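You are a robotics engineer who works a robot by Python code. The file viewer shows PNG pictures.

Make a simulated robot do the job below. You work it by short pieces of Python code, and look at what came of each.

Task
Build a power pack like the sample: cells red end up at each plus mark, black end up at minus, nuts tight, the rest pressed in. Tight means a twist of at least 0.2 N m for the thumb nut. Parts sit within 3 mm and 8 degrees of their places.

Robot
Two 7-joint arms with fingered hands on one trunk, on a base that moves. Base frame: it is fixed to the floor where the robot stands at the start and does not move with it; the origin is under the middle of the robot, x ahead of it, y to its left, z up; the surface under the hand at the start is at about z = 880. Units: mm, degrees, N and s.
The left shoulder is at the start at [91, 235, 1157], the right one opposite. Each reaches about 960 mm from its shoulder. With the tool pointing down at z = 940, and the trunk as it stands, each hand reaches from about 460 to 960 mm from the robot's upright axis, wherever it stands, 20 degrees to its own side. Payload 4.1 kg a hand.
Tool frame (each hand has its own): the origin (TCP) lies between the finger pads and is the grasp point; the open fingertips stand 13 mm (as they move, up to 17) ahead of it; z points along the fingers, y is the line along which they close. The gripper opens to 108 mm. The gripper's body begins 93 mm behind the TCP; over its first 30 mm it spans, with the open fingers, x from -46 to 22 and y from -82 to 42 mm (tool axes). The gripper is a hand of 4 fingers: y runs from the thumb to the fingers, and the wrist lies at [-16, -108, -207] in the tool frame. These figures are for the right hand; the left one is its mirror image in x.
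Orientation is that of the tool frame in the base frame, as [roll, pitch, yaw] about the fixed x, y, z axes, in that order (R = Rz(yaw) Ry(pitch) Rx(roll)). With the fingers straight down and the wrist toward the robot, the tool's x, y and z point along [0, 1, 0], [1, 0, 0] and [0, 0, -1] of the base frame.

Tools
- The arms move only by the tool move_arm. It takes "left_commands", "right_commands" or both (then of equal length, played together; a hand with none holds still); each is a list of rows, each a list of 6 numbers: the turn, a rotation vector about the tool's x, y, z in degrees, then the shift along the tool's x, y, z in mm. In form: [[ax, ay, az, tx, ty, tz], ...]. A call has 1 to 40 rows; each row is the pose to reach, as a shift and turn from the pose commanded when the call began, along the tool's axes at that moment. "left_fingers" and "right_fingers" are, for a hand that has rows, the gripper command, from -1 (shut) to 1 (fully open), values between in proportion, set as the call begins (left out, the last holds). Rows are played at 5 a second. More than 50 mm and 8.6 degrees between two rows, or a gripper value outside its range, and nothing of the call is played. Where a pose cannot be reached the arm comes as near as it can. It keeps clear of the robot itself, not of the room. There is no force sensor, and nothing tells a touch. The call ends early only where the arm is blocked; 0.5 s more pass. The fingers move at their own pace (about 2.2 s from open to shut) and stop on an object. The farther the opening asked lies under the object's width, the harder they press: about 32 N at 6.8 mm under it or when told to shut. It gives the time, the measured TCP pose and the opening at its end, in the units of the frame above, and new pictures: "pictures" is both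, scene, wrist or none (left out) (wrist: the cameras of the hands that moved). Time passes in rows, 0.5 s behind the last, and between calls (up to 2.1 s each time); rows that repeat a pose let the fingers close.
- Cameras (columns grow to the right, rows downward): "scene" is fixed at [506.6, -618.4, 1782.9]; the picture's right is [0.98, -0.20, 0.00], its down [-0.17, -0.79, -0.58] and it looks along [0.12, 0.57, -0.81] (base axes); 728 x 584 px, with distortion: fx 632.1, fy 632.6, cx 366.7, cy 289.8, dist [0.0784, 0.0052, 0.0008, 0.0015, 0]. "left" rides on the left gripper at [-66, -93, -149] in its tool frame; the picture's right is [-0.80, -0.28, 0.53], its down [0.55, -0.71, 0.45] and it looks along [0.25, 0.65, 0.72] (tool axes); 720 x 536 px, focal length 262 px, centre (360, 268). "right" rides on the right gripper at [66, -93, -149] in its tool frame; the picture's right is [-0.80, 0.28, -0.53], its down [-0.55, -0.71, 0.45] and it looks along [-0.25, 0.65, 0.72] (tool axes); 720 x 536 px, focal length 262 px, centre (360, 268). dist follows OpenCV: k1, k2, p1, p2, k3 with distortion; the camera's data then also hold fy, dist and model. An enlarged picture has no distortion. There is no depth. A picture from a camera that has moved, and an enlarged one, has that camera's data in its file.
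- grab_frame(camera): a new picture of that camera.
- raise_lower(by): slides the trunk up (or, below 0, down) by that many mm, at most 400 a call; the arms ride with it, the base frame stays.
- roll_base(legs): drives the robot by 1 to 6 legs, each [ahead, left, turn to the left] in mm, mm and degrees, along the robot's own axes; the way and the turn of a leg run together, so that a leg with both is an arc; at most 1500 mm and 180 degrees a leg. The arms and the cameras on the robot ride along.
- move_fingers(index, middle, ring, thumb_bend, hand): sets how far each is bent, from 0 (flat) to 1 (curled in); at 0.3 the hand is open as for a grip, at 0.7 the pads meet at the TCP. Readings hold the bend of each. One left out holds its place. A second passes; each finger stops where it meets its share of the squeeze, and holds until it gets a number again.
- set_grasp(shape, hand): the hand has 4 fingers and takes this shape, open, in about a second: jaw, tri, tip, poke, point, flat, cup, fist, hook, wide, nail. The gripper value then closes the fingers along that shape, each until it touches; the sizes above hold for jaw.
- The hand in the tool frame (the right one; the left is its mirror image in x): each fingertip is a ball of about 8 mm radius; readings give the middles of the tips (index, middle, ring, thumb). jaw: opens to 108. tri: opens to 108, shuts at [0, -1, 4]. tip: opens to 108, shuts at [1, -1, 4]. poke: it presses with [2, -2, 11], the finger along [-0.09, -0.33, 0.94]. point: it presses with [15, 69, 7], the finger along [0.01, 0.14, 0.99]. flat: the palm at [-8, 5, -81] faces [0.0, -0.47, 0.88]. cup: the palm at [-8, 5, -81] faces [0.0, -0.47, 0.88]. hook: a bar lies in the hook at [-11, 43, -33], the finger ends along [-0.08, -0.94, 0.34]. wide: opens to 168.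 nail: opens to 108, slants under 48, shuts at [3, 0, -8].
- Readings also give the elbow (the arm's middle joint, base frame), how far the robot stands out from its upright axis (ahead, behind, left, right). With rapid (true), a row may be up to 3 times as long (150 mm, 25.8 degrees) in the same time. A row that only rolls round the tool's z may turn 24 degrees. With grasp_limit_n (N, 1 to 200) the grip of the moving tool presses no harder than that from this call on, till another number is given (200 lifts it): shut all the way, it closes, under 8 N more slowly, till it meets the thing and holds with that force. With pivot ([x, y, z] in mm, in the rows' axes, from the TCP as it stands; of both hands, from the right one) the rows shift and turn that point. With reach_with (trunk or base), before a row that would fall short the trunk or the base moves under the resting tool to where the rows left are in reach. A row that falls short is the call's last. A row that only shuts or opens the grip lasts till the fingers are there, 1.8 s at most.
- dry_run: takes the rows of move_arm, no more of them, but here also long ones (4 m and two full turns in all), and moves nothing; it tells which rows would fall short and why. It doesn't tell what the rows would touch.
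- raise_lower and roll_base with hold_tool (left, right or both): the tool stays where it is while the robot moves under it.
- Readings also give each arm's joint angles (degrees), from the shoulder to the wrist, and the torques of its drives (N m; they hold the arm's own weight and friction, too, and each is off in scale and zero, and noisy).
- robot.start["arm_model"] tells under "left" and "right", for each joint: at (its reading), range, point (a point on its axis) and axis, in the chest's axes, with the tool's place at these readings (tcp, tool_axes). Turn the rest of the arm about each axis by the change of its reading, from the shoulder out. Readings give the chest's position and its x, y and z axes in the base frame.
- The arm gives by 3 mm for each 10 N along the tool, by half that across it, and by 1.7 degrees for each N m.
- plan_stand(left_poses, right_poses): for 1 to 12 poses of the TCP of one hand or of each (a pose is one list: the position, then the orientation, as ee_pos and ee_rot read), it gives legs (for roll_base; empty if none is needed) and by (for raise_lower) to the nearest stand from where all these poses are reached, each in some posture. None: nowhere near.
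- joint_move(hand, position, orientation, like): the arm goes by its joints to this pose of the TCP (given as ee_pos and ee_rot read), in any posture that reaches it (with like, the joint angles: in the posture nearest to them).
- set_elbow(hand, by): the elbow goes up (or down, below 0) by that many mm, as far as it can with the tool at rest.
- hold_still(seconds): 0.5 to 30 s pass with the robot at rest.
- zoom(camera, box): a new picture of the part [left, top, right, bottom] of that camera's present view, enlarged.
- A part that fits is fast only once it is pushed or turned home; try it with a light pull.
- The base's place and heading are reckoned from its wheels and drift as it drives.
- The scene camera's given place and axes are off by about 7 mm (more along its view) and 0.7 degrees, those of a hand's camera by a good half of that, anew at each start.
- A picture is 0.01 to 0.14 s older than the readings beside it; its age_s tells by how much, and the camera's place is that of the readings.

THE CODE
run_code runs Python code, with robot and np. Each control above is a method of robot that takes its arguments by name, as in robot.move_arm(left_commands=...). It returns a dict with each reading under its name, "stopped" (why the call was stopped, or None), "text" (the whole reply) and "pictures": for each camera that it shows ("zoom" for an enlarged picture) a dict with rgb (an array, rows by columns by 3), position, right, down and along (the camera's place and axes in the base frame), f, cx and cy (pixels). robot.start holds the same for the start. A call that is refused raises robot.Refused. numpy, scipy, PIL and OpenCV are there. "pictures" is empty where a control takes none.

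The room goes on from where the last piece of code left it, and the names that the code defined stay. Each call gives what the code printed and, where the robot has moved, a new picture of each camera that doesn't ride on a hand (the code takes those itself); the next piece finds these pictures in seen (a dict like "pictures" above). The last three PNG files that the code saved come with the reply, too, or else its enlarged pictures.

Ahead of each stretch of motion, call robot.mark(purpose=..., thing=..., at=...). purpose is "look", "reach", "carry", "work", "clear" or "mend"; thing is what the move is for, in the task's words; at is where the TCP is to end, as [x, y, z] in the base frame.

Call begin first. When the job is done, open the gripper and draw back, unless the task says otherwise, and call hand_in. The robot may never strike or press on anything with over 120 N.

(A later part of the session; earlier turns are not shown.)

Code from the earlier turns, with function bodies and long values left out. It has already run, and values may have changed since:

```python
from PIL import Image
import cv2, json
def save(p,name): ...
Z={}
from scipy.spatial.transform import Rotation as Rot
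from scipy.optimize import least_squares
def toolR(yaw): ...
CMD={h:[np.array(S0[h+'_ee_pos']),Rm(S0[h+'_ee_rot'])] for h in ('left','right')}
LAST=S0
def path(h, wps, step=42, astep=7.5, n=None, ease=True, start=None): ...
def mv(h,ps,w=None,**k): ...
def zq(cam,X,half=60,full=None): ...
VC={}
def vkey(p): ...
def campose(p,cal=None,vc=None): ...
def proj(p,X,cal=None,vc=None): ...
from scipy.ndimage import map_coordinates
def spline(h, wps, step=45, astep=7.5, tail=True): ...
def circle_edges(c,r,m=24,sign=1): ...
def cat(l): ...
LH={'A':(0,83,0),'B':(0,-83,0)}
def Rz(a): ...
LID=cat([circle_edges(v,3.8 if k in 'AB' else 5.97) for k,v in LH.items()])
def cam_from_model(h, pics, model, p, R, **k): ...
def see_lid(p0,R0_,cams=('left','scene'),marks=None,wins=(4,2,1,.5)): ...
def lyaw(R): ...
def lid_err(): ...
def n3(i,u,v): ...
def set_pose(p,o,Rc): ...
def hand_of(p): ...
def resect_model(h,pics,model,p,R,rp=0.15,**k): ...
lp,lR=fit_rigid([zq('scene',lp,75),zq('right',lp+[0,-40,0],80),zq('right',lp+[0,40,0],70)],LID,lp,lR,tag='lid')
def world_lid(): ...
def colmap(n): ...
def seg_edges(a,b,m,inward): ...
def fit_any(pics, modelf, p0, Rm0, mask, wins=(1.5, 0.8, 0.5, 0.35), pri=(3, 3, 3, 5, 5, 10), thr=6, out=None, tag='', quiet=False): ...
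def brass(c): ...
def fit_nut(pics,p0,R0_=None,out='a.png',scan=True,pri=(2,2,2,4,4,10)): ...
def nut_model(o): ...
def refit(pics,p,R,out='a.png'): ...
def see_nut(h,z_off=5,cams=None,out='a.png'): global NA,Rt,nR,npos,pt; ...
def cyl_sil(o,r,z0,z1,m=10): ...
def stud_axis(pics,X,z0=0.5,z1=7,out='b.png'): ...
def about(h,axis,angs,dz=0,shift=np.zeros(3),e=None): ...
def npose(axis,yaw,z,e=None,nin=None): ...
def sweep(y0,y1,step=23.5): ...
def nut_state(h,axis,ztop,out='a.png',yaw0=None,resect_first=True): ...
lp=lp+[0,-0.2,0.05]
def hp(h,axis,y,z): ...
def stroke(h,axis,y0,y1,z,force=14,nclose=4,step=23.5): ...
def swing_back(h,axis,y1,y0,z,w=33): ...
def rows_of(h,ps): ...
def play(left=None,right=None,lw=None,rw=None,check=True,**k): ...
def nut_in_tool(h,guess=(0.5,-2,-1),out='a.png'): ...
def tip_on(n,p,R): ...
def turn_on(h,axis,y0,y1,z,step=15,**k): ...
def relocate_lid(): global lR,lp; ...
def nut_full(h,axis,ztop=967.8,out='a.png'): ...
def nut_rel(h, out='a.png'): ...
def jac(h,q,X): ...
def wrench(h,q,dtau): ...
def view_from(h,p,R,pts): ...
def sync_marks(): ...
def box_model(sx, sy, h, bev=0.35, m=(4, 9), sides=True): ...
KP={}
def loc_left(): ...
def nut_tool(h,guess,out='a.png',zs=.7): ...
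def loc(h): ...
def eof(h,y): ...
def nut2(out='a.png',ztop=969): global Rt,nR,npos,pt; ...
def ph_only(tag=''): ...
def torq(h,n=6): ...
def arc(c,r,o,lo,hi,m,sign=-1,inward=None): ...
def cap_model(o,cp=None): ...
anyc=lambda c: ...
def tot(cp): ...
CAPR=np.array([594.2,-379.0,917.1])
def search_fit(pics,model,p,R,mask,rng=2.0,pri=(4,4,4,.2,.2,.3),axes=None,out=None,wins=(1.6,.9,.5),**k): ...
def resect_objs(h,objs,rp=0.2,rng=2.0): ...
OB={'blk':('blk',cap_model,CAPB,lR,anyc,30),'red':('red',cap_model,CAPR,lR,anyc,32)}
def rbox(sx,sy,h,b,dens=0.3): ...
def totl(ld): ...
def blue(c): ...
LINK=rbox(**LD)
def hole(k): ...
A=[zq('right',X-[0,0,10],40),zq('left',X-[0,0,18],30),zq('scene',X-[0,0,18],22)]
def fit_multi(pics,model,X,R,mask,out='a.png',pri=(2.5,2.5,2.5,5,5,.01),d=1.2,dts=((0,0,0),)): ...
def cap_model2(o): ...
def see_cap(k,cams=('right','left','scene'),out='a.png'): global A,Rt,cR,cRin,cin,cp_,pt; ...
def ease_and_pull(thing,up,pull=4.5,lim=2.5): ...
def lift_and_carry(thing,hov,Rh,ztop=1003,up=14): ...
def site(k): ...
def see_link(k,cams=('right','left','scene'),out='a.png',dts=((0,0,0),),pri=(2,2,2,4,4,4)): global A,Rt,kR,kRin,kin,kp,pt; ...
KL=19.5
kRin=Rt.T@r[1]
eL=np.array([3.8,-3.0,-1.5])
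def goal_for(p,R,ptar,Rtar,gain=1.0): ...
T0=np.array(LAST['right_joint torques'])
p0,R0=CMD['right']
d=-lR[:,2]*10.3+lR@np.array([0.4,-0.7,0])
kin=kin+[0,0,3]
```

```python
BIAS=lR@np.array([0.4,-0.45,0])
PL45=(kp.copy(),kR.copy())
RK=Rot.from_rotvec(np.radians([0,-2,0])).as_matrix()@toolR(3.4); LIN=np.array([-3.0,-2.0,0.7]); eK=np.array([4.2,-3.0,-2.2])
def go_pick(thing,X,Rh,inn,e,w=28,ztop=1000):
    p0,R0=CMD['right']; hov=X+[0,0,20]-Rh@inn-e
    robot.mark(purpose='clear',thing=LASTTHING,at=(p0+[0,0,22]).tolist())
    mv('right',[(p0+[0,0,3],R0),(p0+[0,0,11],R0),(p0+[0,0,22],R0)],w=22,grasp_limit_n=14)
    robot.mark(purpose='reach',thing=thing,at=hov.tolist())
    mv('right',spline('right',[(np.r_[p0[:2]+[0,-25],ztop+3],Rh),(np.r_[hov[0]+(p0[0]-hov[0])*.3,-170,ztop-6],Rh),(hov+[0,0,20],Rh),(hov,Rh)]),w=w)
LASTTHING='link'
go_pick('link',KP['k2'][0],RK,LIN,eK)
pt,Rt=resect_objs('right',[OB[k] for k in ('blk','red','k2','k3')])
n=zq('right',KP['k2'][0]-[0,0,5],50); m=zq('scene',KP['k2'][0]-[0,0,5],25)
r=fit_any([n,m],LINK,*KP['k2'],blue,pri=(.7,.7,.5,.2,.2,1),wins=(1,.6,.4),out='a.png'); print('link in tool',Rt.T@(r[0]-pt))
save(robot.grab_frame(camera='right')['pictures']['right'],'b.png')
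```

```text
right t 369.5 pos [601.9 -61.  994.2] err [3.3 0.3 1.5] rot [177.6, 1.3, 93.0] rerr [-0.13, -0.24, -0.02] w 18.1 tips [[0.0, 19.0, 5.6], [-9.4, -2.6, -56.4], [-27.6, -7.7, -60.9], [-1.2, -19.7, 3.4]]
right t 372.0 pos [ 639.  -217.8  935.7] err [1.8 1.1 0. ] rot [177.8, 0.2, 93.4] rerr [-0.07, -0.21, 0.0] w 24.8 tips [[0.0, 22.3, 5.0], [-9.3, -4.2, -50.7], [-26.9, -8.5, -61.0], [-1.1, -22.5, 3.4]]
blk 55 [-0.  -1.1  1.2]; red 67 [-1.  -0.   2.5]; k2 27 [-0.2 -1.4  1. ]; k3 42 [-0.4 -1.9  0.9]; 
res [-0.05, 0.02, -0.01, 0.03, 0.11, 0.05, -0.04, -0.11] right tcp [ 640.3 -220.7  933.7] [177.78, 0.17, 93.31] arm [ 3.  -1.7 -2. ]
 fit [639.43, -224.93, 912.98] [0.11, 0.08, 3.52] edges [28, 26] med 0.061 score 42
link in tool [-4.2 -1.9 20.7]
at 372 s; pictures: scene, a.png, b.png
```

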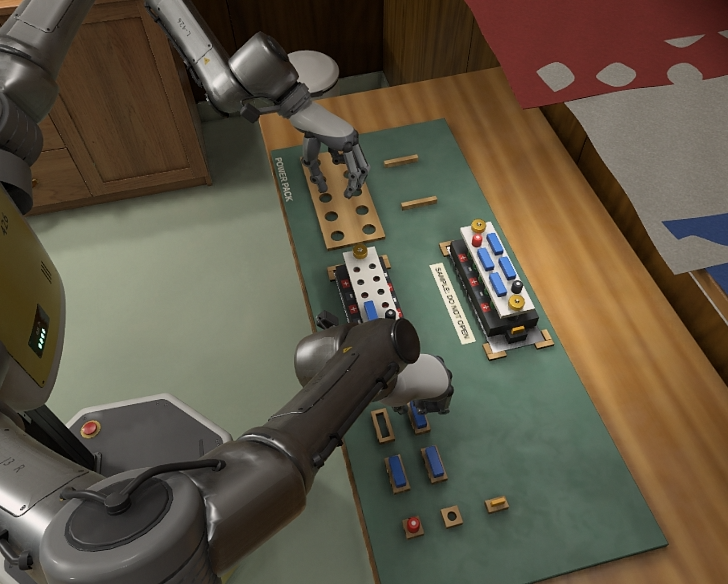

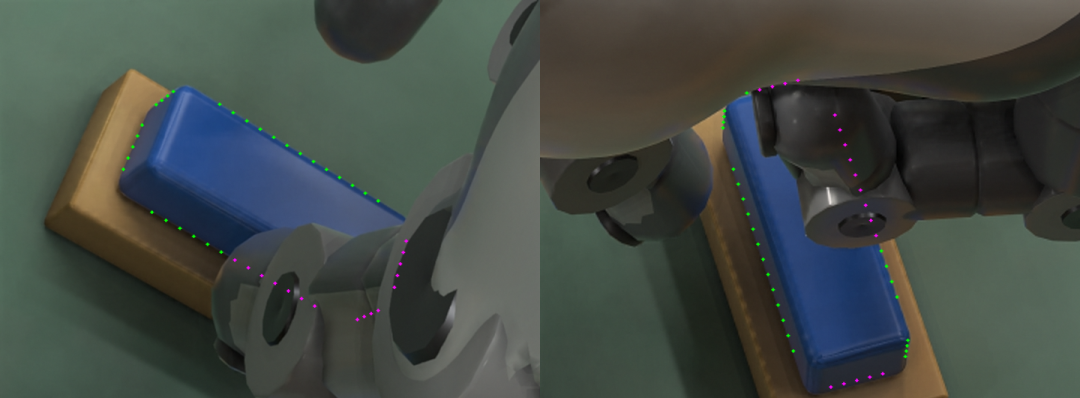

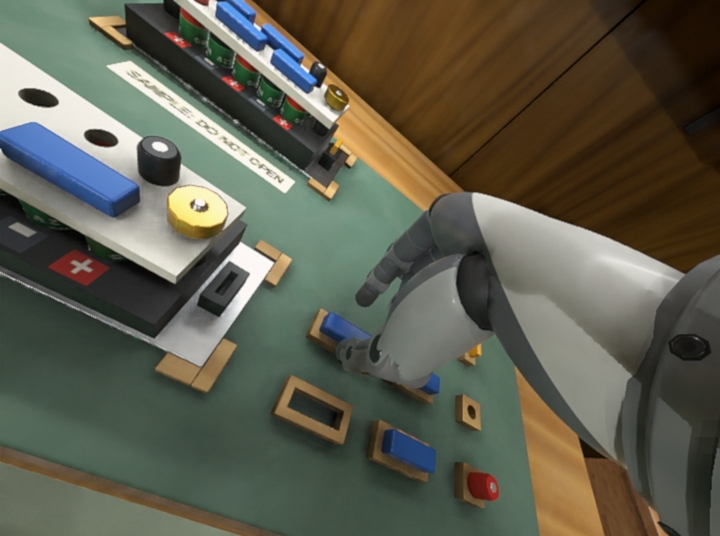

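```python
VK2={'sock':zq('right',np.array([618,-135,916.]),36)}
def grip_link(k,r,others):
    global pt,Rt,kin,kRin
    KP[k]=(r[0],r[1]); OB[k]=(k,LINK,r[0],r[1],blue,65)
    p0,R0=CMD['right']; d=Rt@(Rt.T@(KP[k][0]-pt)-LIN); g=(p0+d,R0)
    robot.mark(purpose='reach',thing='link',at=g[0].tolist())
    mv('right',path('right',[(p0+d*[1,1,.4],R0),g],n=3))
    pt,Rt=resect_objs('right',[OB[q] for q in others+(k,)])
    e=Rt.T@(KP[k][0]-pt)-LIN; print('left over',e); assert np.abs(e).max()<3
    g=(g[0]+Rt@(e*(np.abs(e)>0.5)*0.9),R0)
    mv('right',[g]*4,w=0,grasp_limit_n=14)
    pt,Rt=resect_objs('right',[OB[q] for q in others])
    n=zq('right',KP[k][0]-[0,0,5],50); m=zq('scene',KP[k][0]-[0,0,5],25)
    r=fit_any([n,m],LINK,*KP[k],blue,pri=(1,1,.5,1,2,2),wins=(1.3,.7,.4),out='a.png'); kin=Rt.T@(r[0]-pt); kRin=Rt.T@r[1]; print('link in tool',kin)
grip_link('k2',r,('blk','red','k3'))
```

```text
right t 372.9 pos [ 639.3 -220.3  916.9] err [ 1.1 -0.2  1.2] rot [177.8, 0.2, 93.4] rerr [-0.07, -0.21, 0.0] w 24.8 tips [[0.0, 22.3, 5.0], [-9.3, -4.2, -50.7], [-26.9, -8.5, -61.0], [-1.1, -22.5, 3.4]]
blk 53 [-0.4 -1.3  1.7]; red 68 [-0.4  0.5  2.8]; k3 42 [ 0.1 -1.8  1. ]; k2 27 [ 0.3 -1.2  1.1]; 
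res [-0.02, -0.02, -0.04, 0.04, -0.03, -0.08, 0.11, 0.07] right tcp [ 641.5 -222.5  913.5] [177.83, 0.19, 93.32] arm [ 3.3 -2.4 -2.2]
left over [ 0.7 -0.2 -0.3]
right t 375.0 pos [ 639.8 -220.2  917.4] err [ 1.7 -0.8  1.7] rot [177.8, 0.2, 93.3] rerr [-0.07, -0.21, -0.1] w 8.3 tips [[2.9, 12.1, 5.6], [-8.9, -2.6, -63.7], [-25.3, -5.7, -69.4], [-0.2, -13.2, 3.6]]
blk 53 [-0.3 -1.2  1.5]; red 66 [-0.4  0.3  2.7]; k3 41 [ 0.1 -1.8  0.9]; 
res [0.0, -0.0, -0.04, 0.05, 0.03, -0.05] right tcp [ 641.9 -222.4  914.1] [177.78, 0.21, 93.23] arm [ 3.8 -3.  -1.7]
 fit [639.93, -223.83, 912.87] [-0.25, 0.72, 7.57] edges [21, 13] med 0.066 score 24
link in tool [-1.3 -2.1  1.1]
at 375 s; pictures: scene, a.png
```

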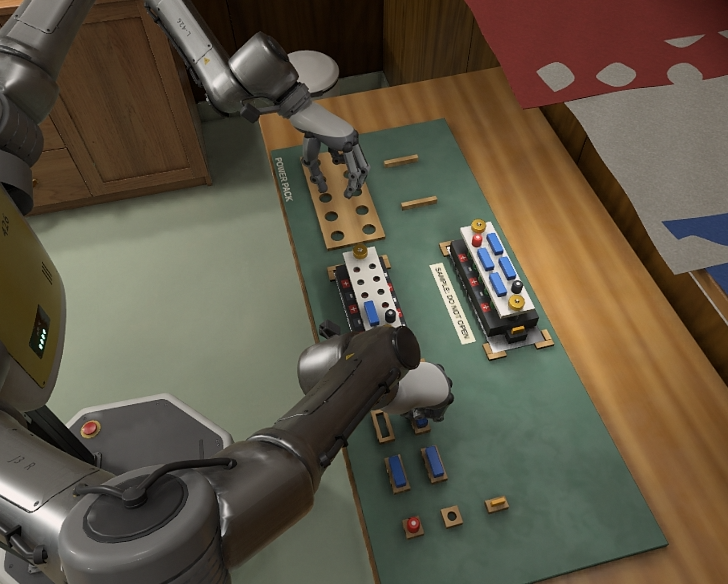

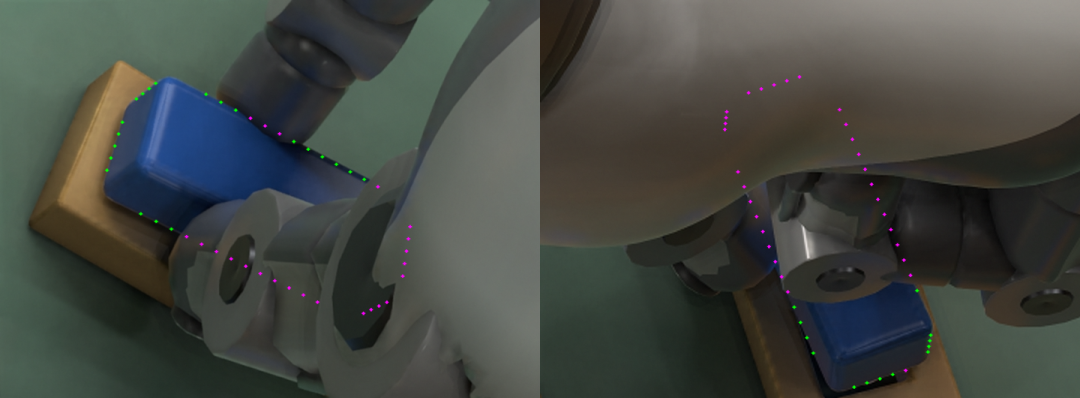

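```python
def link_hover(k,hz=27.5):
    Rh=lR@kRin.T; Rh=Rh@(Rt.T@CMD['right'][1])
    return site(k)+BIAS+[0,0,hz]-Rh@kin-eL,Rh
eL=np.array([3.7,-3.5,-2.0])
hov,Rh=link_hover('R34'); print(Rot.from_matrix(Rh).as_euler('xyz',degrees=True))
lift_and_carry('link',hov,Rh,ztop=1004)
see_link('R34',dts=((0,0,0),(3,0,0),(-3,0,0),(0,0,3),(0,0,-3)))
```

```text
[177.5  -0.6  89.2]
right t 378.4 pos [624.5 -35.6 984.5] err [ 0.5 -0.7  0.7] rot [177.5, -0.6, 88.9] rerr [0.02, 0.0, -0.32] w 8.4 tips [[1.0, 11.7, 5.0], [-8.4, -1.7, -62.5], [-26.9, -4.6, -70.5], [-0.2, -13.2, 3.6]]
 fit [625.69, -39.67, 982.49] [-0.01, -0.19, 0.11] edges [137, 71] med 0.034
right tcp [626.1 -39.3 982.7] [177.71, -0.55, 89.02] given [625.9 -39.5 982.6] arm [ 2.  -4.4 -1.2]
 fit [592.42, 193.92, 982.71] [-0.1, -0.16, -0.18] edges [155, 82] med 0.033
left tcp [590.8 188.6 984.1] [173.74, 13.58, 64.4] given [591.6 191.2 983.4] arm [ 0.8 -1.4 -0.9]
 fit [623.46, -41.08, 982.83] [1.79, 2.26, 0.18] edges [20, 27, 22] med 0.051 score 56
in tool [-1.9 -2.6 -0.3] top - site [-2.  -1.6 29.7] tilt [1.44, 2.04, -3.25]
  pin R3 [-1.9 -1.1 10.6]
  pin R4 [-3.4 -1.   9.9]
at 378 s; pictures: scene, a.png
```

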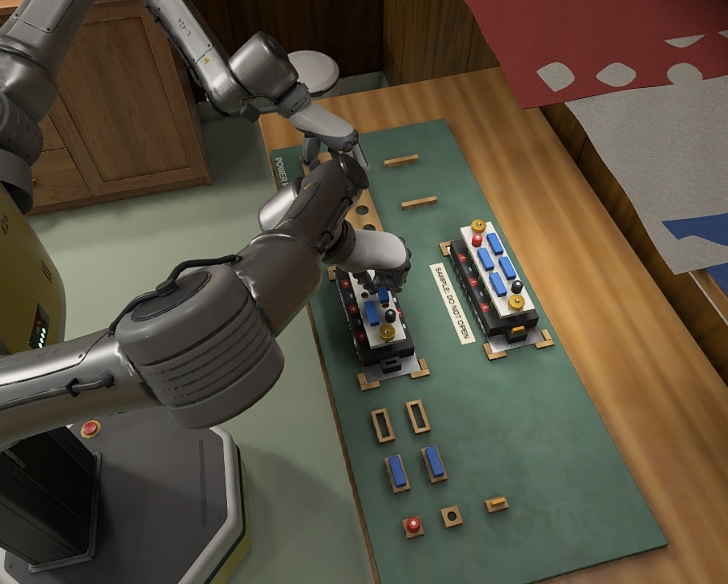

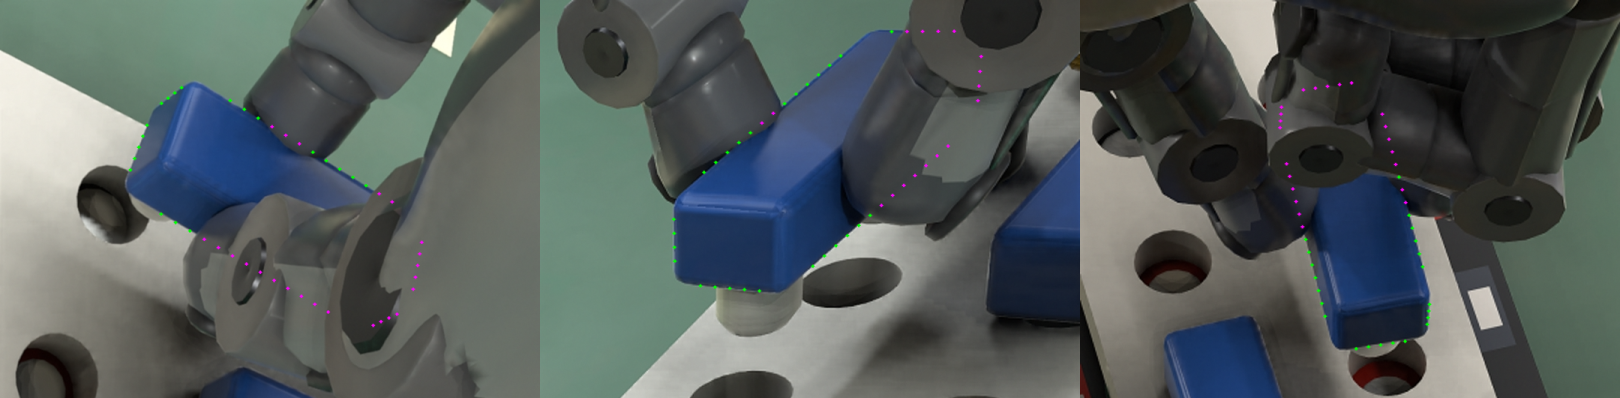

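```python
def link_down(k,above,keep_roll=0.0,n=3):
    Rtar=lR@Rot.from_rotvec(np.radians([0,keep_roll,0])).as_matrix()
    g=goal_for(kp,kR,site(k)+BIAS*0.7+lR[:,2]*above+Rtar[:,2]*KL,Rtar)
    robot.mark(purpose='carry',thing='link',at=g[0].tolist())
    mv('right',path('right',[g],n=n))
    see_link(k)
link_down('R34',2.5,keep_roll=1.0)
```

```text
right t 379.5 pos [628.5 -33.1 977.1] err [2.1 0.2 1. ] rot [176.2, 0.9, 92.0] rerr [-0.12, -0.17, -0.47] w 8.4 tips [[1.0, 11.7, 5.0], [-8.4, -1.7, -62.5], [-26.9, -4.6, -70.5], [-0.2, -13.2, 3.6]]
 fit [628.74, -36.66, 976.41] [0.02, -0.06, 0.09] edges [131, 60] med 0.033
right tcp [629.4 -36.7 975.6] [176.36, 1.08, 91.98] given [629.1 -36.7 976. ] arm [ 3.  -3.5 -0.5]
 fit [592.31, 193.93, 982.78] [-0.08, -0.14, -0.13] edges [139, 62] med 0.034
left tcp [590.9 188.7 984.1] [173.71, 13.59, 64.35] given [591.6 191.3 983.4] arm [ 0.9 -1.3 -0.9]
 fit [626.81, -38.66, 975.73] [0.04, 0.56, 3.3] edges [20, 27, 22] med 0.063 score 54
in tool [-1.8 -2.6 -0.3] top - site [ 1.5  0.6 22.6] tilt [-0.37, 0.4, -0.09]
  pin R3 [1.4 0.5 3. ]
  pin R4 [1.4 0.5 3.2]
at 380 s; pictures: scene, a.png
```

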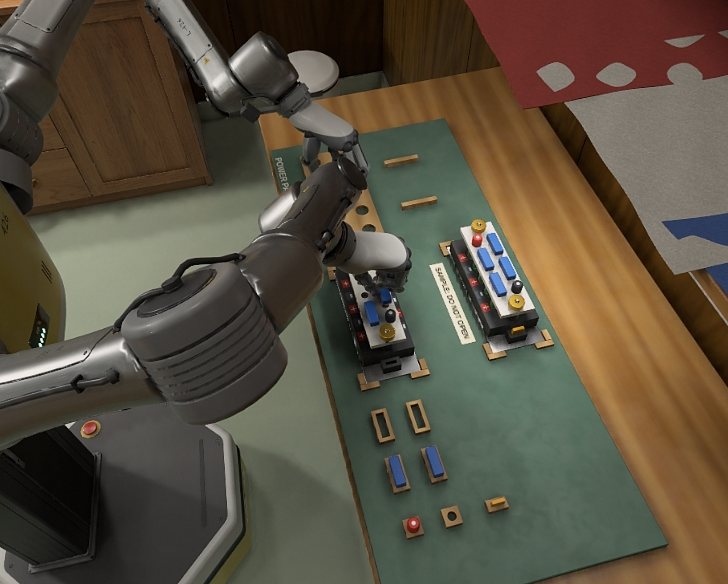

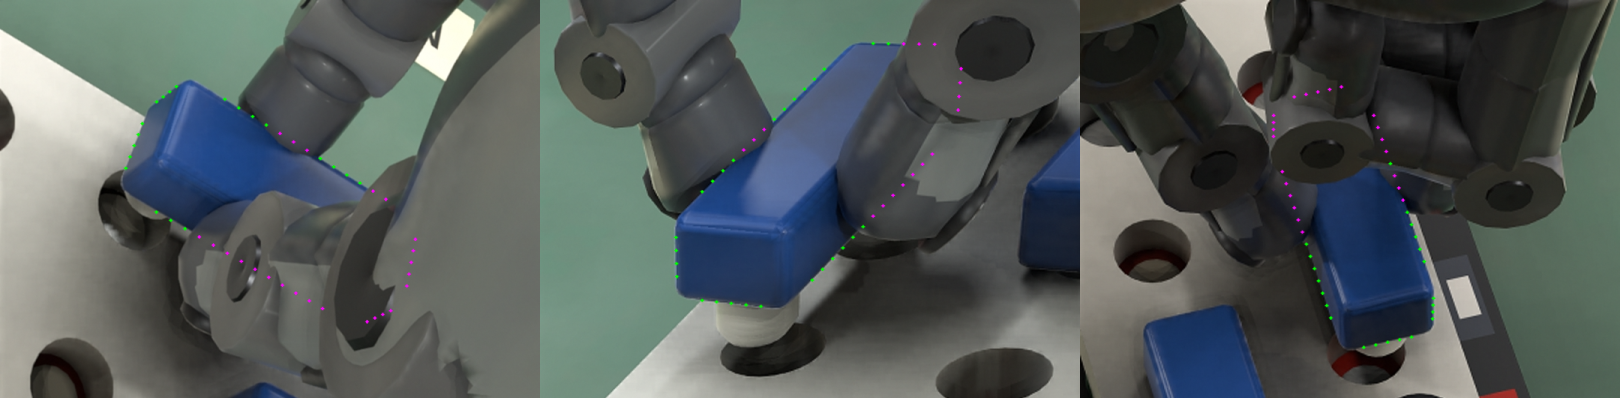

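```python
def link_start(k,depth=3.0,gain=0.85):
    global T0
    p0,R0=CMD['right']; d=site(k)+BIAS*0.7-lR[:,2]*depth-(kp-kR[:,2]*KL); d[:2]*=gain
    robot.mark(purpose='carry',thing='link',at=(p0+d).tolist())
    mv('right',[(p0+d*[1,1,.15],R0),(p0+d*[1,1,.55],R0),(p0+d,R0)])
    see_link(k); T0=np.array(LAST['right_joint torques'])
link_start('R34')
```

```text
right t 380.6 pos [627.3 -34.2 971.7] err [ 1.8 -0.2  1.7] rot [176.3, 0.9, 92.4] rerr [-0.13, -0.07, -0.07] w 8.4 tips [[1.0, 11.7, 5.0], [-8.4, -1.7, -62.5], [-26.9, -4.6, -70.5], [-0.2, -13.2, 3.6]]
 fit [628.39, -35.92, 970.01] [-0.15, -0.17, 0.21] edges [119, 47] med 0.036
right tcp [628.7 -36.7 969.6] [176.49, 0.98, 92.44] given [628.6 -36.3 969.8] arm [ 3.2 -2.7 -0.4]
 fit [592.31, 194.0, 982.92] [-0.06, -0.11, -0.1] edges [125, 46] med 0.038
left tcp [591.1 188.7 983.9] [173.68, 13.59, 64.31] given [591.7 191.3 983.4] arm [ 1.1 -1.3 -1.1]
 fit [626.01, -38.59, 969.87] [0.13, 0.16, 3.8] edges [20, 27, 21] med 0.068 score 54
in tool [-1.8 -2.8 -0.4] top - site [ 0.8  0.7 16.8] tilt [-0.29, 0.01, 0.41]
  pin R3 [ 0.7  0.6 -2.8]
  pin R4 [ 0.9  0.6 -2.7]
at 381 s; pictures: scene, a.png
```

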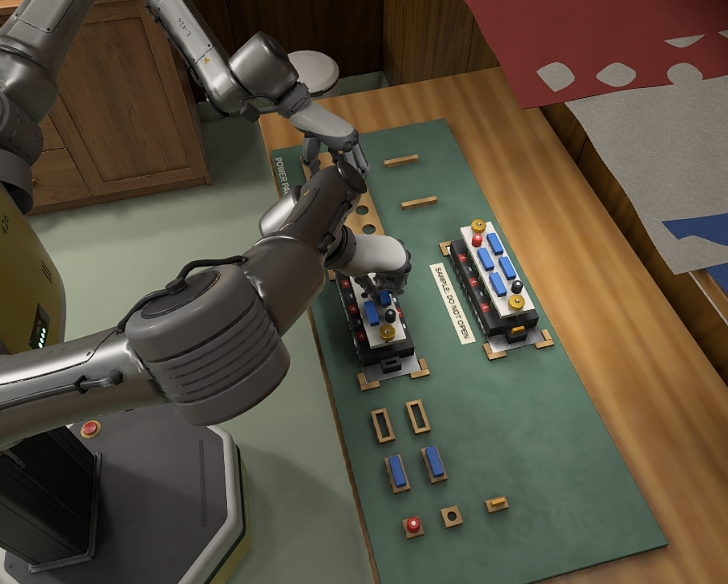

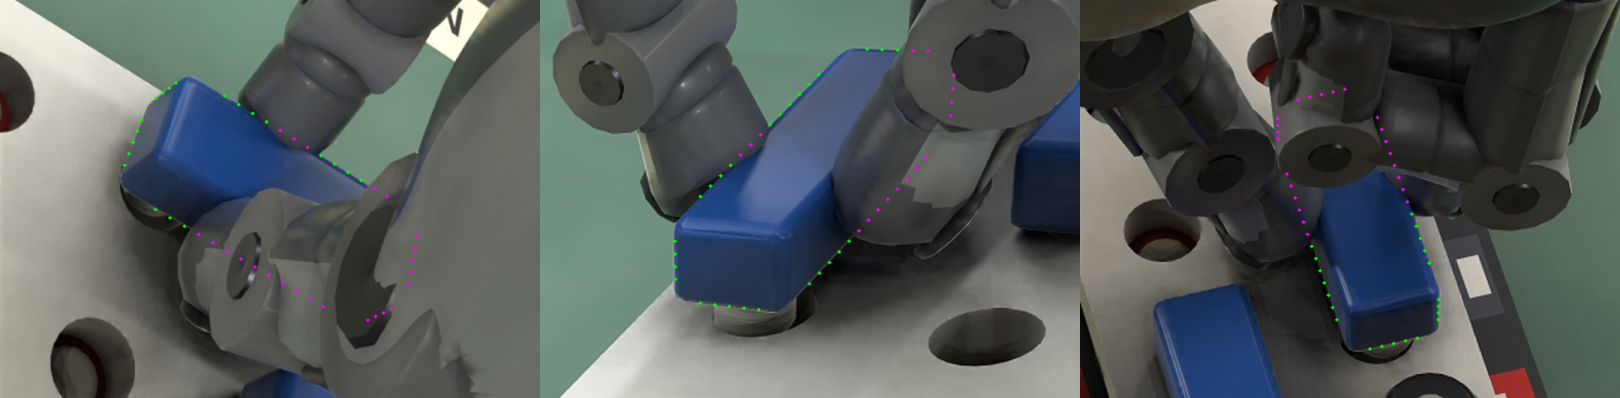

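```python
def link_press(k,over=6.0):
    global kin
    e=lR.T@(kp-site(k)-BIAS); p0,R0=CMD['right']; d=lR@np.array([-e[0]*.7,-e[1]*.7,-(e[2]-12.5+over)])
    robot.mark(purpose='work',thing='link',at=(p0+d).tolist())
    mv('right',[(p0+d*[min(1,2*f),min(1,2*f),f],R0) for f in (.15,.4,.6,.8,1)],w=0,grasp_limit_n=28)
    kin=kin+[0,0,-.7]
    see_link(k); wrench('right',LAST['right_joint angles'],np.array(LAST['right_joint torques'])-T0); save(Z[A[1]],'b.png')
link_press('R34')
```

```text
right t 381.8 pos [626.4 -35.7 966.9] err [ 1.2 -1.   7.1] rot [176.1, 0.9, 92.5] rerr [-0.12, -0.27, 0.03] w 6.8 tips [[1.0, 11.7, 5.0], [-8.4, -1.7, -62.5], [-27.0, -4.9, -70.2], [0.3, -11.9, 3.5]]
 fit [626.32, -37.92, 967.83] [-0.16, -0.18, 0.01] edges [114, 40] med 0.031
right tcp [627.8 -37.9 964.9] [176.28, 0.86, 92.52] given [627.  -37.9 966.4] arm [ 2.5 -3.2  5.2]
 fit [591.25, 194.43, 985.62] [-0.04, 0.0, -0.11] edges [126, 51] med 0.042
left tcp [589.9 188.3 984.6] [173.54, 13.52, 64.37] given [590.6 191.4 985.1] arm [-0.1 -1.7 -0.4]
 fit [625.66, -39.68, 965.6] [-0.08, 0.45, 3.36] edges [19, 26, 21] med 0.061 score 54
in tool [-1.7 -2.2 -0.8] top - site [ 0.4 -0.4 12.5] tilt [-0.49, 0.3, -0.03]
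  pin R3 [ 0.3 -0.6 -7.1]
  pin R4 [ 0.3 -0.6 -6.9]
hand exerts F [  2.1   2.3 -12.5] T [-0.05, -0.02, -0.1] +- 0.1 res [-0.11, 1.09, -0.17, -0.18, 0.03, -0.06, -0.0]
at 382 s; pictures: scene, a.png, b.png
```

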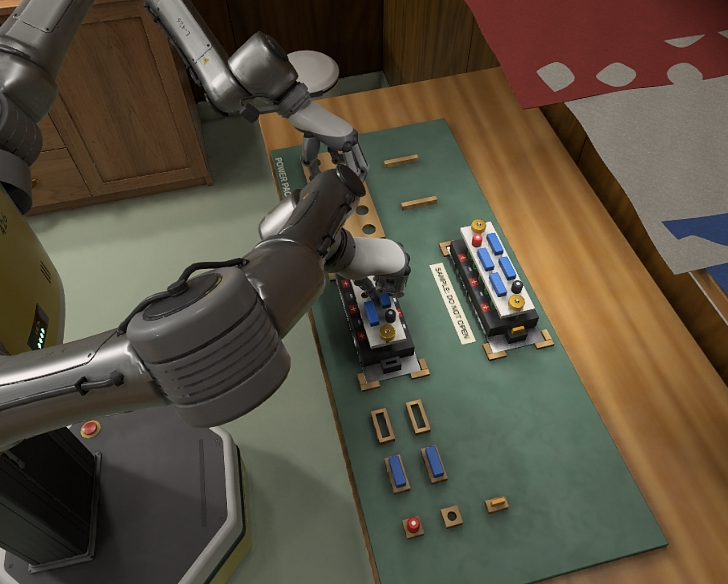

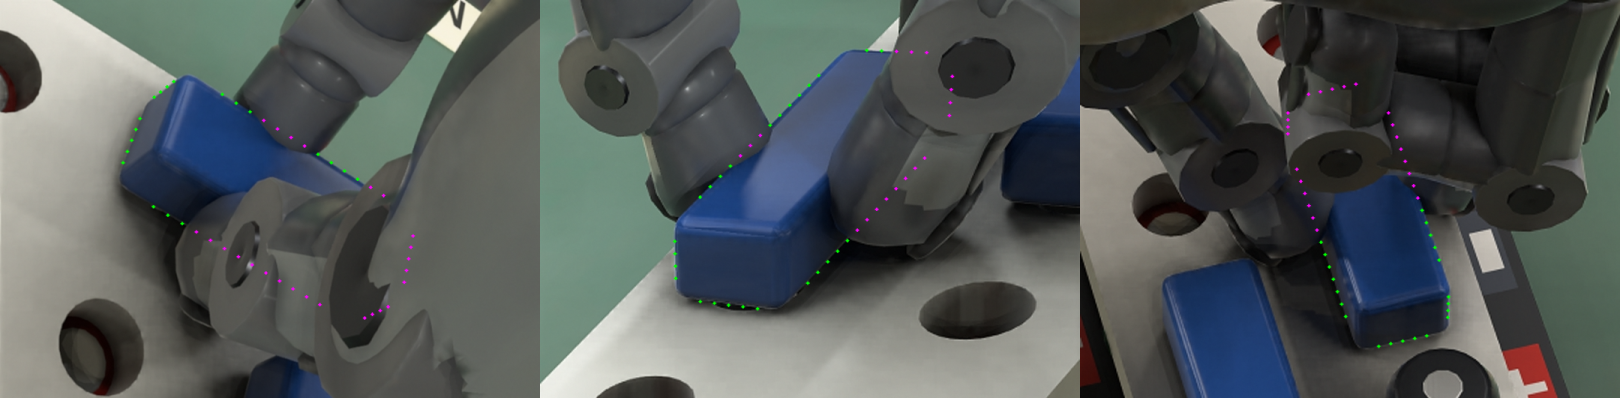

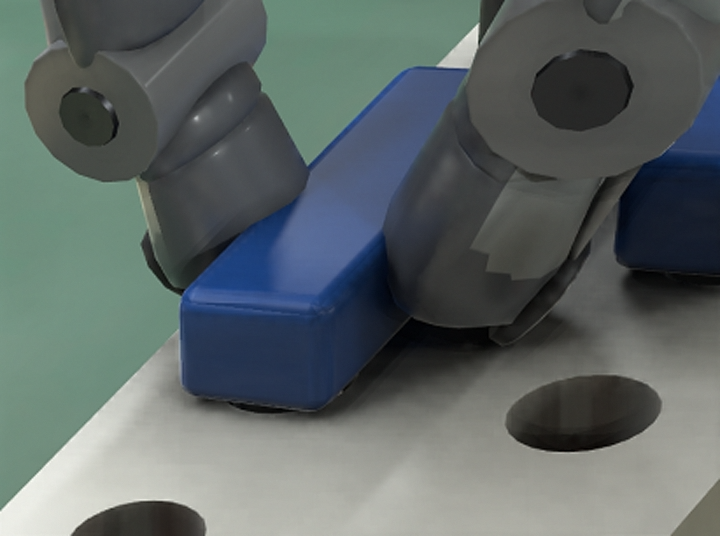

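```python
def link_pull(k,up=5.5):
    global kin
    ease_and_pull('link',up,pull=5.0)
    kin=kin+[0,0,3]
    see_link(k); wrench('right',LAST['right_joint angles'],np.array(LAST['right_joint torques'])-T0)
link_pull('R34'); PR34=(kp.copy(),kR.copy())
```

```text
right t 382.4 pos [626.8 -35.7 967.1] err [ 1.6 -1.   1.8] rot [176.2, 0.9, 92.4] rerr [-0.12, -0.17, -0.07] w 6.7 tips [[1.0, 11.7, 5.0], [-8.4, -1.7, -62.5], [-27.0, -4.9, -70.2], [0.3, -11.9, 3.5]]
right t 383.9 pos [627.2 -36.8 969.7] err [ 1.9 -2.  -0.6] rot [176.2, 0.9, 92.4] rerr [-0.12, -0.17, -0.07] w 6.9 tips [[1.1, 13.2, 5.8], [-9.3, -3.8, -58.2], [-27.1, -6.5, -68.0], [0.0, -13.5, 3.4]]
 fit [628.68, -42.59, 970.56] [-0.01, -0.19, 0.12] edges [116, 47] med 0.039
right tcp [628.3 -38.5 967.9] [176.46, 1.09, 92.42] given [628.5 -40.5 969.2] arm [ 3.  -3.7 -2.4]
 fit [593.13, 192.39, 983.99] [-0.13, -0.18, -0.02] edges [124, 49] med 0.036
left tcp [591.1 188.8 984.3] [173.76, 13.61, 64.34] given [592.1 190.6 984.1] arm [ 1.1 -1.2 -0.7]
 fit [625.68, -39.82, 965.51] [0.4, 0.47, 3.41] edges [24, 28, 27] med 0.042 score 66
in tool [-1.2 -2.8  2.2] top - site [ 0.4 -0.6 12.4] tilt [-0.02, 0.31, 0.02]
  pin R3 [ 0.3 -0.6 -7.1]
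  pin R4 [ 0.3 -0.6 -7.1]
hand exerts F [-0.1 -1.8  3.8] T [-0.01, -0.01, -0.01] +- 0.1 res [-0.5, 0.31, 0.21, -0.07, 0.0, 0.0, -0.0]
at 384 s; pictures: scene, a.png
```

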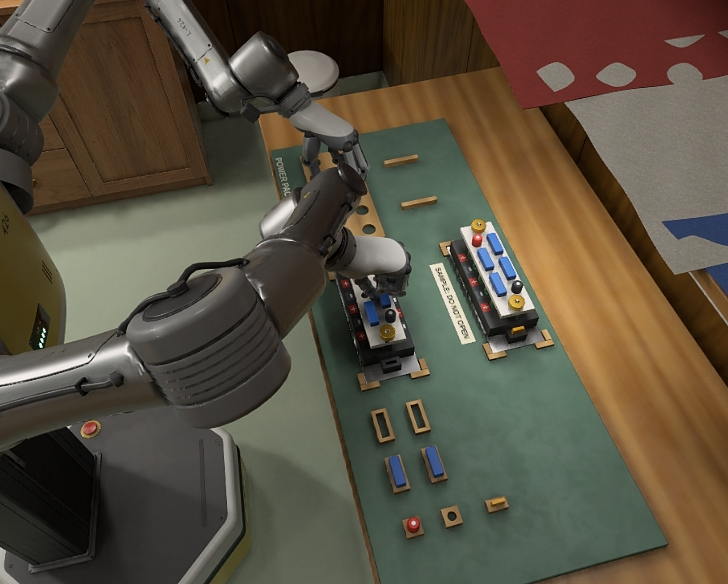

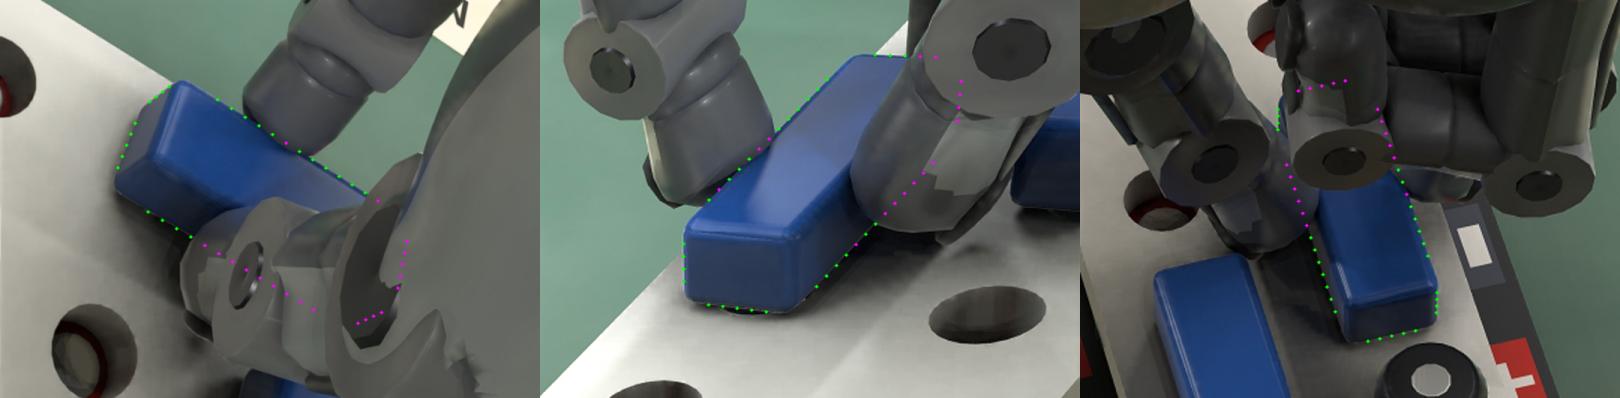

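```python
print(LID[0].shape, np.round(LID[0][::12],1).tolist())
OB['L45']=('L45',LINK,PL45[0],PL45[1],blue,70); OB['R34']=('R34',LINK,PR34[0],PR34[1],blue,70)
eK=np.array([3.6,-2.6,-2.8]); LIN=np.array([-2.5,-2.0,0.7])
go_pick('link',KP['k3'][0],RK,LIN,eK)
save(robot.grab_frame(camera='right')['pictures']['right'],'b.png')
```

```text
(288, 3) [[3.8, 83.0, 0.0], [-3.8, 83.0, 0.0], [3.8, -83.0, 0.0], [-3.8, -83.0, 0.0], [-7.5, 54.0, 0.0], [-19.5, 54.0, 0.0], [19.5, 54.0, 0.0], [7.5, 54.0, 0.0], [-7.5, 27.0, 0.0], [-19.5, 27.0, 0.0], [19.5, 27.0, 0.0], [7.5, 27.0, 0.0], [-7.5, 0.0, 0.0], [-19.5, 0.0, 0.0], [19.5, 0.0, 0.0], [7.5, 0.0, 0.0], [-7.5, -27.0, 0.0], [-19.5, -27.0, 0.0], [19.5, -27.0, 0.0], [7.5, -27.0, 0.0], [-7.5, -54.0, 0.0], [-19.5, -54.0, 0.0], [19.5, -54.0, 0.0], [7.5, -54.0, 0.0]]
right t 385.0 pos [626.2 -36.  994.3] err [ 0.9 -1.2  2. ] rot [176.2, 0.9, 92.4] rerr [-0.12, -0.17, -0.07] w 22.5 tips [[0.0, 19.8, 3.3], [-8.9, -3.9, -52.2], [-27.2, -7.8, -61.2], [-0.4, -20.5, 3.0]]
right t 387.9 pos [ 588.8 -298.2  935.4] err [ 1.1  0.1 -0.6] rot [177.8, 0.1, 93.3] rerr [0.03, -0.2, -0.1] w 26.8 tips [[-0.7, 22.2, 4.2], [-8.8, -3.7, -51.1], [-27.7, -7.2, -60.0], [-1.7, -21.6, 2.9]]
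at 388 s; pictures: scene, b.png
```

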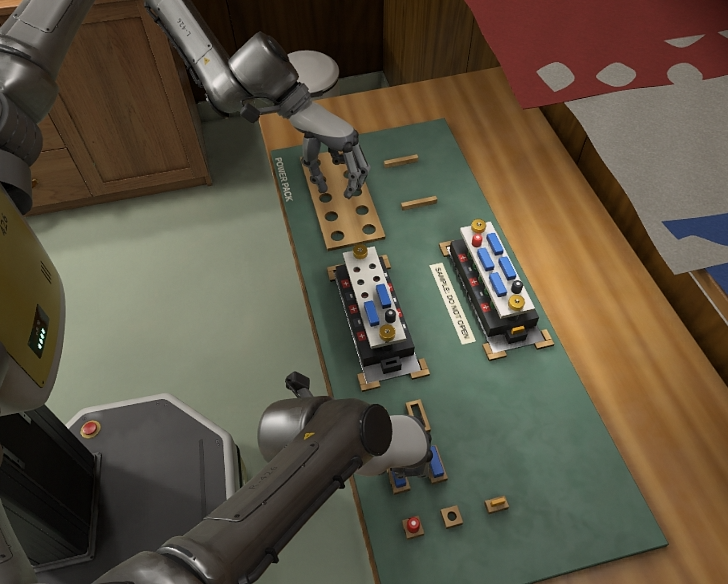

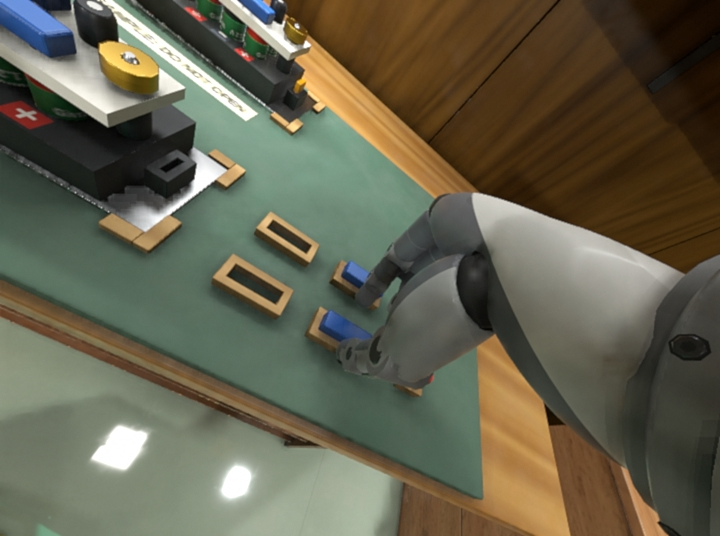

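```python
def find_edges(n,X,Nw,Tw,mask,win,thr=6):
    o,Rc=campose(Z[n]); u=proj(Z[n],X); nn=proj(Z[n],X+.3*Nw)-u; tg=proj(Z[n],X+.3*Tw)-u
    nr=np.c_[-tg[:,1],tg[:,0]]; nr/=np.linalg.norm(nr,axis=1)[:,None]+1e-9; nr*=np.where((nr*nn).sum(1)<0,-1,1)[:,None]
    sc=np.mean(Z[n]['f']/((X-o)@Rc[:,2])); k=win*sc+1; h=max(int(round(.12*sc*2)),2); pad=max(int(.7*sc*2),h+2)
    s=np.arange(-int(k)*2-pad,int(k)*2+pad+1)*.5; q=u[:,None]+s[None,:,None]*nr[:,None]
    pr=np.stack([map_coordinates(colmap(n)[...,c],[q[...,1],q[...,0]],order=1,cval=np.nan) for c in range(3)],-1)
    i=np.arange(pad,len(s)-pad); gr=np.linalg.norm(pr[:,i+h]-pr[:,i-h],axis=-1); ss=s[i]
    sco=np.nan_to_num(gr*np.exp(-(ss/k)**2))*mask(np.nan_to_num(pr[:,i+pad]))*(1 if not getattr(mask,'outer',None) else mask.outer(np.nan_to_num(pr[:,i-int(pad*.6)])))
    j=sco.argmax(1); ok=(sco.max(1)>thr)&(j>0)&(j<len(i)-1); g=np.nan_to_num(gr); ar=np.arange(len(j))
    for _ in range(4):
        j=np.clip(j,1,len(i)-2); j=j+np.where(g[ar,j+1]>g[ar,j],1,np.where(g[ar,j-1]>g[ar,j],-1,0))
    j=np.clip(j,1,len(i)-2); g0,g1,g2=g[ar,j-1],g[ar,j],g[ar,j+1]; dj=np.clip((g0-g2)/(2*(g0-2*g1+g2)-1e-9),-.5,.5)
    return ok,u+(ss[j]+.5*dj)[:,None]*nr,nr,sc
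def white(c): return (c.min(-1)>70)&(c.max(-1)-c.min(-1)<0.2*c.max(-1))
def resect2(h,parts,zooms,rp=0.3,out=None,starts=((0,0,0),),wins=(2.8,1.6,.9,.55,.4)):
    full=robot.grab_frame(camera=h)['pictures'][h]; full['cam']=h; key=vkey(full); VC[key]=np.zeros(6)
    pics=[n for n in (zq(h,X,hf,full=full) for X,hf in zooms) if n]; best=None
    for st in starts:
        x=np.r_[st,0,0,0].astype(float)
        for win in wins:
            VC[key]=x; ob=[]
            for n in pics:
                o,Rc=campose(Z[n])
                for model,p,R,mask in parts:
                    M,N,T=model(R.T@(o-p)); X=p+M@R.T; u=proj(Z[n],X); v=((X-o)@Rc[:,2]>20)&(u[:,0]>5)&(u[:,0]<715)&(u[:,1]>5)&(u[:,1]<531)
                    if v.sum()<3: continue
                    ok,tg,nr,sc=find_edges(n,X[v],N[v]@R.T,T[v]@R.T,mask,win)
                    if ok.any(): ob.append((n,X[v][ok],tg[ok],nr[ok],sc))
            cs=max(win*1.5,.7)
            def f(y): return np.concatenate([((proj(Z[n],X,vc={key:y})-tg)*nr).sum(1)/sc/.2 for n,X,tg,nr,sc in ob])
            def fr(y): r=f(y); return np.r_[y/([2.]*3+[rp]*3),np.sign(r)*cs*np.sqrt(np.log1p((r/cs)**2))]
            x=least_squares(fr,x,x_scale='jac').x
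        r=f(x); sco=np.sum(np.exp(-r**2/.8))
        if best is None or sco>best[0]: best=(sco,x,ob,r)
    sco,x,ob,r=best; VC[key]=x; pt,Rt=hand_of(full)
    print(h,'tcp',pt,np.round(Rot.from_matrix(Rt).as_euler('xyz',degrees=True),2).tolist(),'arm',pt-CMD[h][0],'score',round(sco),'of',len(r),'med',round(float(np.median(np.abs(r)))*.2,3))
    if out:
        ims=[]
        for m in pics:
            im=Z[m]['rgb'].copy()
            for n,X,tg,nr,sc in ob:
                if n==m:
                    for a_ in proj(Z[n],X): cv2.circle(im,tuple(np.round(a_*8).astype(int)),14,(0,255,0),-1,cv2.LINE_AA,3)
            ims.append(cv2.resize(im[:530,:720],(540,398),interpolation=cv2.INTER_AREA))
        Image.fromarray(np.hstack(ims)).save(out)
    return pt,Rt
FREE=['L1','R1','L2','R2','L3']
def lid_model(o):
    E=[circle_edges(LH[k],5.97,24,1) for k in FREE]
    for sx in (1,-1):
        E.append(seg_edges([sx*27.5,-110,0],[sx*27.5,110,0],40,np.array([-sx,0,0.]))); E.append(seg_edges([-33,sx*94,0],[33,sx*94,0],14,np.array([0,-sx,0.])))
    return cat(E)
old=lp.copy(); sp=[zq('scene',lp,75)]
r=fit_any(sp,lid_model,lp,lR,white,pri=(2,2,.02,.02,.02,1),wins=(1.2,.7,.4),out='a.png')
PLACED={'blk':(cap_model,OB['blk'][2],lR,anyc),'L45':(LINK,*PL45,blue),'R34':(LINK,*PR34,blue)}
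for k,(m,p,R,mask) in PLACED.items():
    q=fit_any([zq('scene',p-[0,0,5],28)],m,p,R,mask,pri=(2,2,.02,.02,.02,1),wins=(1.2,.7,.4),quiet=True); print(k,q[0]-p,round(q[2]))
```

```text
fit [611.05, -26.42, 953.25] [0.42, 0.16, 3.45] edges [215] med 0.066 score 119
blk [ 0.2 -0.3 -0. ] 67
L45 [ 0.2 -0.   0. ] 35
R34 [ 0.3  0.2 -0. ] 36
at 388 s; pictures: a.png
```

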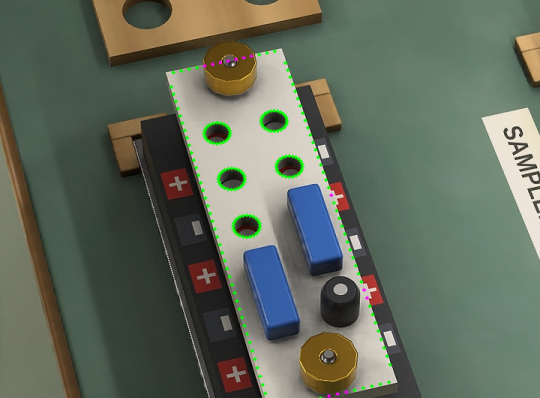

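```python
def pack_parts(): return [(lid_model,lp,lR,white)]+list(PLACED.values())
ST=[(0,0,0),(1.5,0,-2),(1.5,1.5,-1),(0,-1.5,-2)]
def loc_pick(ks,out=None):
    parts=pack_parts()+[(LINK,*KP[k],blue) for k in ks]+[(cap_model,CAPR,lR,anyc)]*('red' not in PLACED)
    return resect2('right',parts,[(hole('B')+[0,10,0],75)]+[(KP[k][0]-[0,0,5],50) for k in ks]+[(CAPR-[0,0,6],30)]*('red' not in PLACED),rp=.25,starts=ST,out=out)
pt,Rt=loc_pick(['k3','k4'],out='b.png')
n=zq('right',KP['k3'][0]-[0,0,5],50); m=zq('scene',KP['k3'][0]-[0,0,5],25)
r=fit_any([n,m],LINK,*KP['k3'],blue,pri=(.7,.7,.4,.2,.2,1),wins=(1,.6,.4),out='a.png'); print('link in tool',Rt.T@(r[0]-pt),KP['k3'][0])
```

```text
right tcp [ 590.6 -300.7  931.7] [178.47, 0.14, 93.48] arm [ 2.9 -2.4 -4.3] score 91 of 128 med 0.056
 fit [589.45, -303.55, 912.42] [0.04, 1.37, 3.37] edges [29, 18] med 0.051 score 36
link in tool [-2.7 -1.8 19.2] [ 589.5 -303.5  912.4]
at 388 s; pictures: a.png
```

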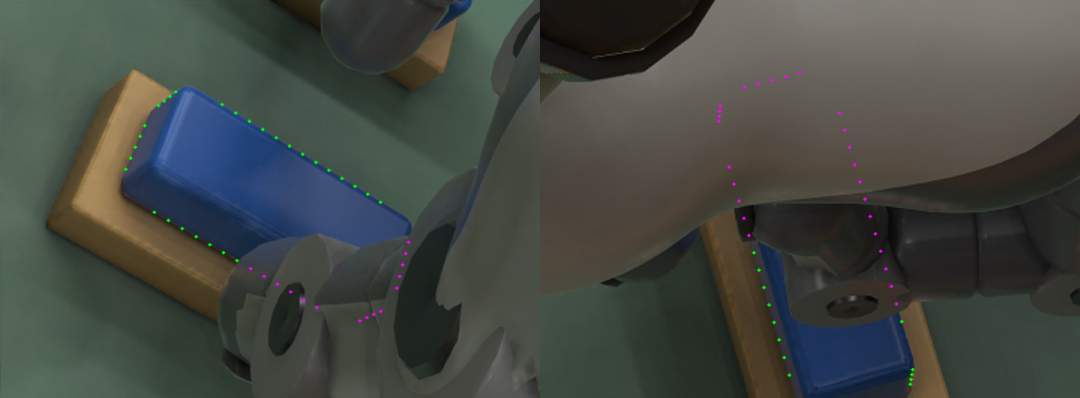

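```python
def grip_link(k,r,others):
    global pt,Rt,kin,kRin
    KP[k]=(r[0],r[1])
    p0,R0=CMD['right']; d=Rt@(Rt.T@(KP[k][0]-pt)-LIN); g=(p0+d,R0)
    robot.mark(purpose='reach',thing='link',at=g[0].tolist())
    mv('right',path('right',[(p0+d*[1,1,.4],R0),g],n=3))
    pt,Rt=loc_pick([k]+others)
    e=Rt.T@(KP[k][0]-pt)-LIN; print('left over',e); assert np.abs(e).max()<3
    g=(g[0]+Rt@(e*(np.abs(e)>0.7)*0.8),R0)
    mv('right',[g]*4,w=0,grasp_limit_n=14)
    pt,Rt=loc_pick([k]+others)
    n=zq('right',KP[k][0]-[0,0,5],50); m=zq('scene',KP[k][0]-[0,0,5],25)
    r=fit_any([n,m],LINK,*KP[k],blue,pri=(1,1,.5,1,2,2),wins=(1.3,.7,.4),out='a.png'); kin=Rt.T@(r[0]-pt); kRin=Rt.T@r[1]; print('link in tool',kin)
grip_link('k3',r,['k4'])
```

```text
right t 388.8 pos [ 591.2 -297.6  918.1] err [2.8 0.9 0.6] rot [178.0, 0.0, 93.3] rerr [0.12, 0.0, -0.1] w 26.8 tips [[-0.7, 22.2, 4.2], [-8.8, -3.7, -51.1], [-27.7, -7.2, -60.0], [-1.7, -21.6, 2.9]]
right tcp [ 591.9 -300.1  914.3] [178.39, -0.06, 93.38] arm [ 3.5 -1.6 -3.1] score 105 of 150 med 0.077
left over [-0.8 -0.7  1.1]
right t 390.1 pos [ 589.5 -299.8  916.8] err [ 1.6 -0.6  0.3] rot [177.9, 0.1, 93.4] rerr [0.02, -0.1, 0.0] w 11.5 tips [[1.2, 13.2, 4.2], [-9.0, -4.3, -53.4], [-26.9, -7.1, -63.0], [0.0, -13.2, 3.1]]
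right tcp [ 591.7 -301.7  913.6] [178.27, -0.07, 93.65] arm [ 3.8 -2.5 -2.9] score 91 of 127 med 0.056
 fit [590.17, -303.38, 912.64] [0.25, 0.89, 3.67] edges [19, 9] med 0.022 score 26
link in tool [-1.6 -1.6  0.9]
at 390 s; pictures: scene, a.png
```

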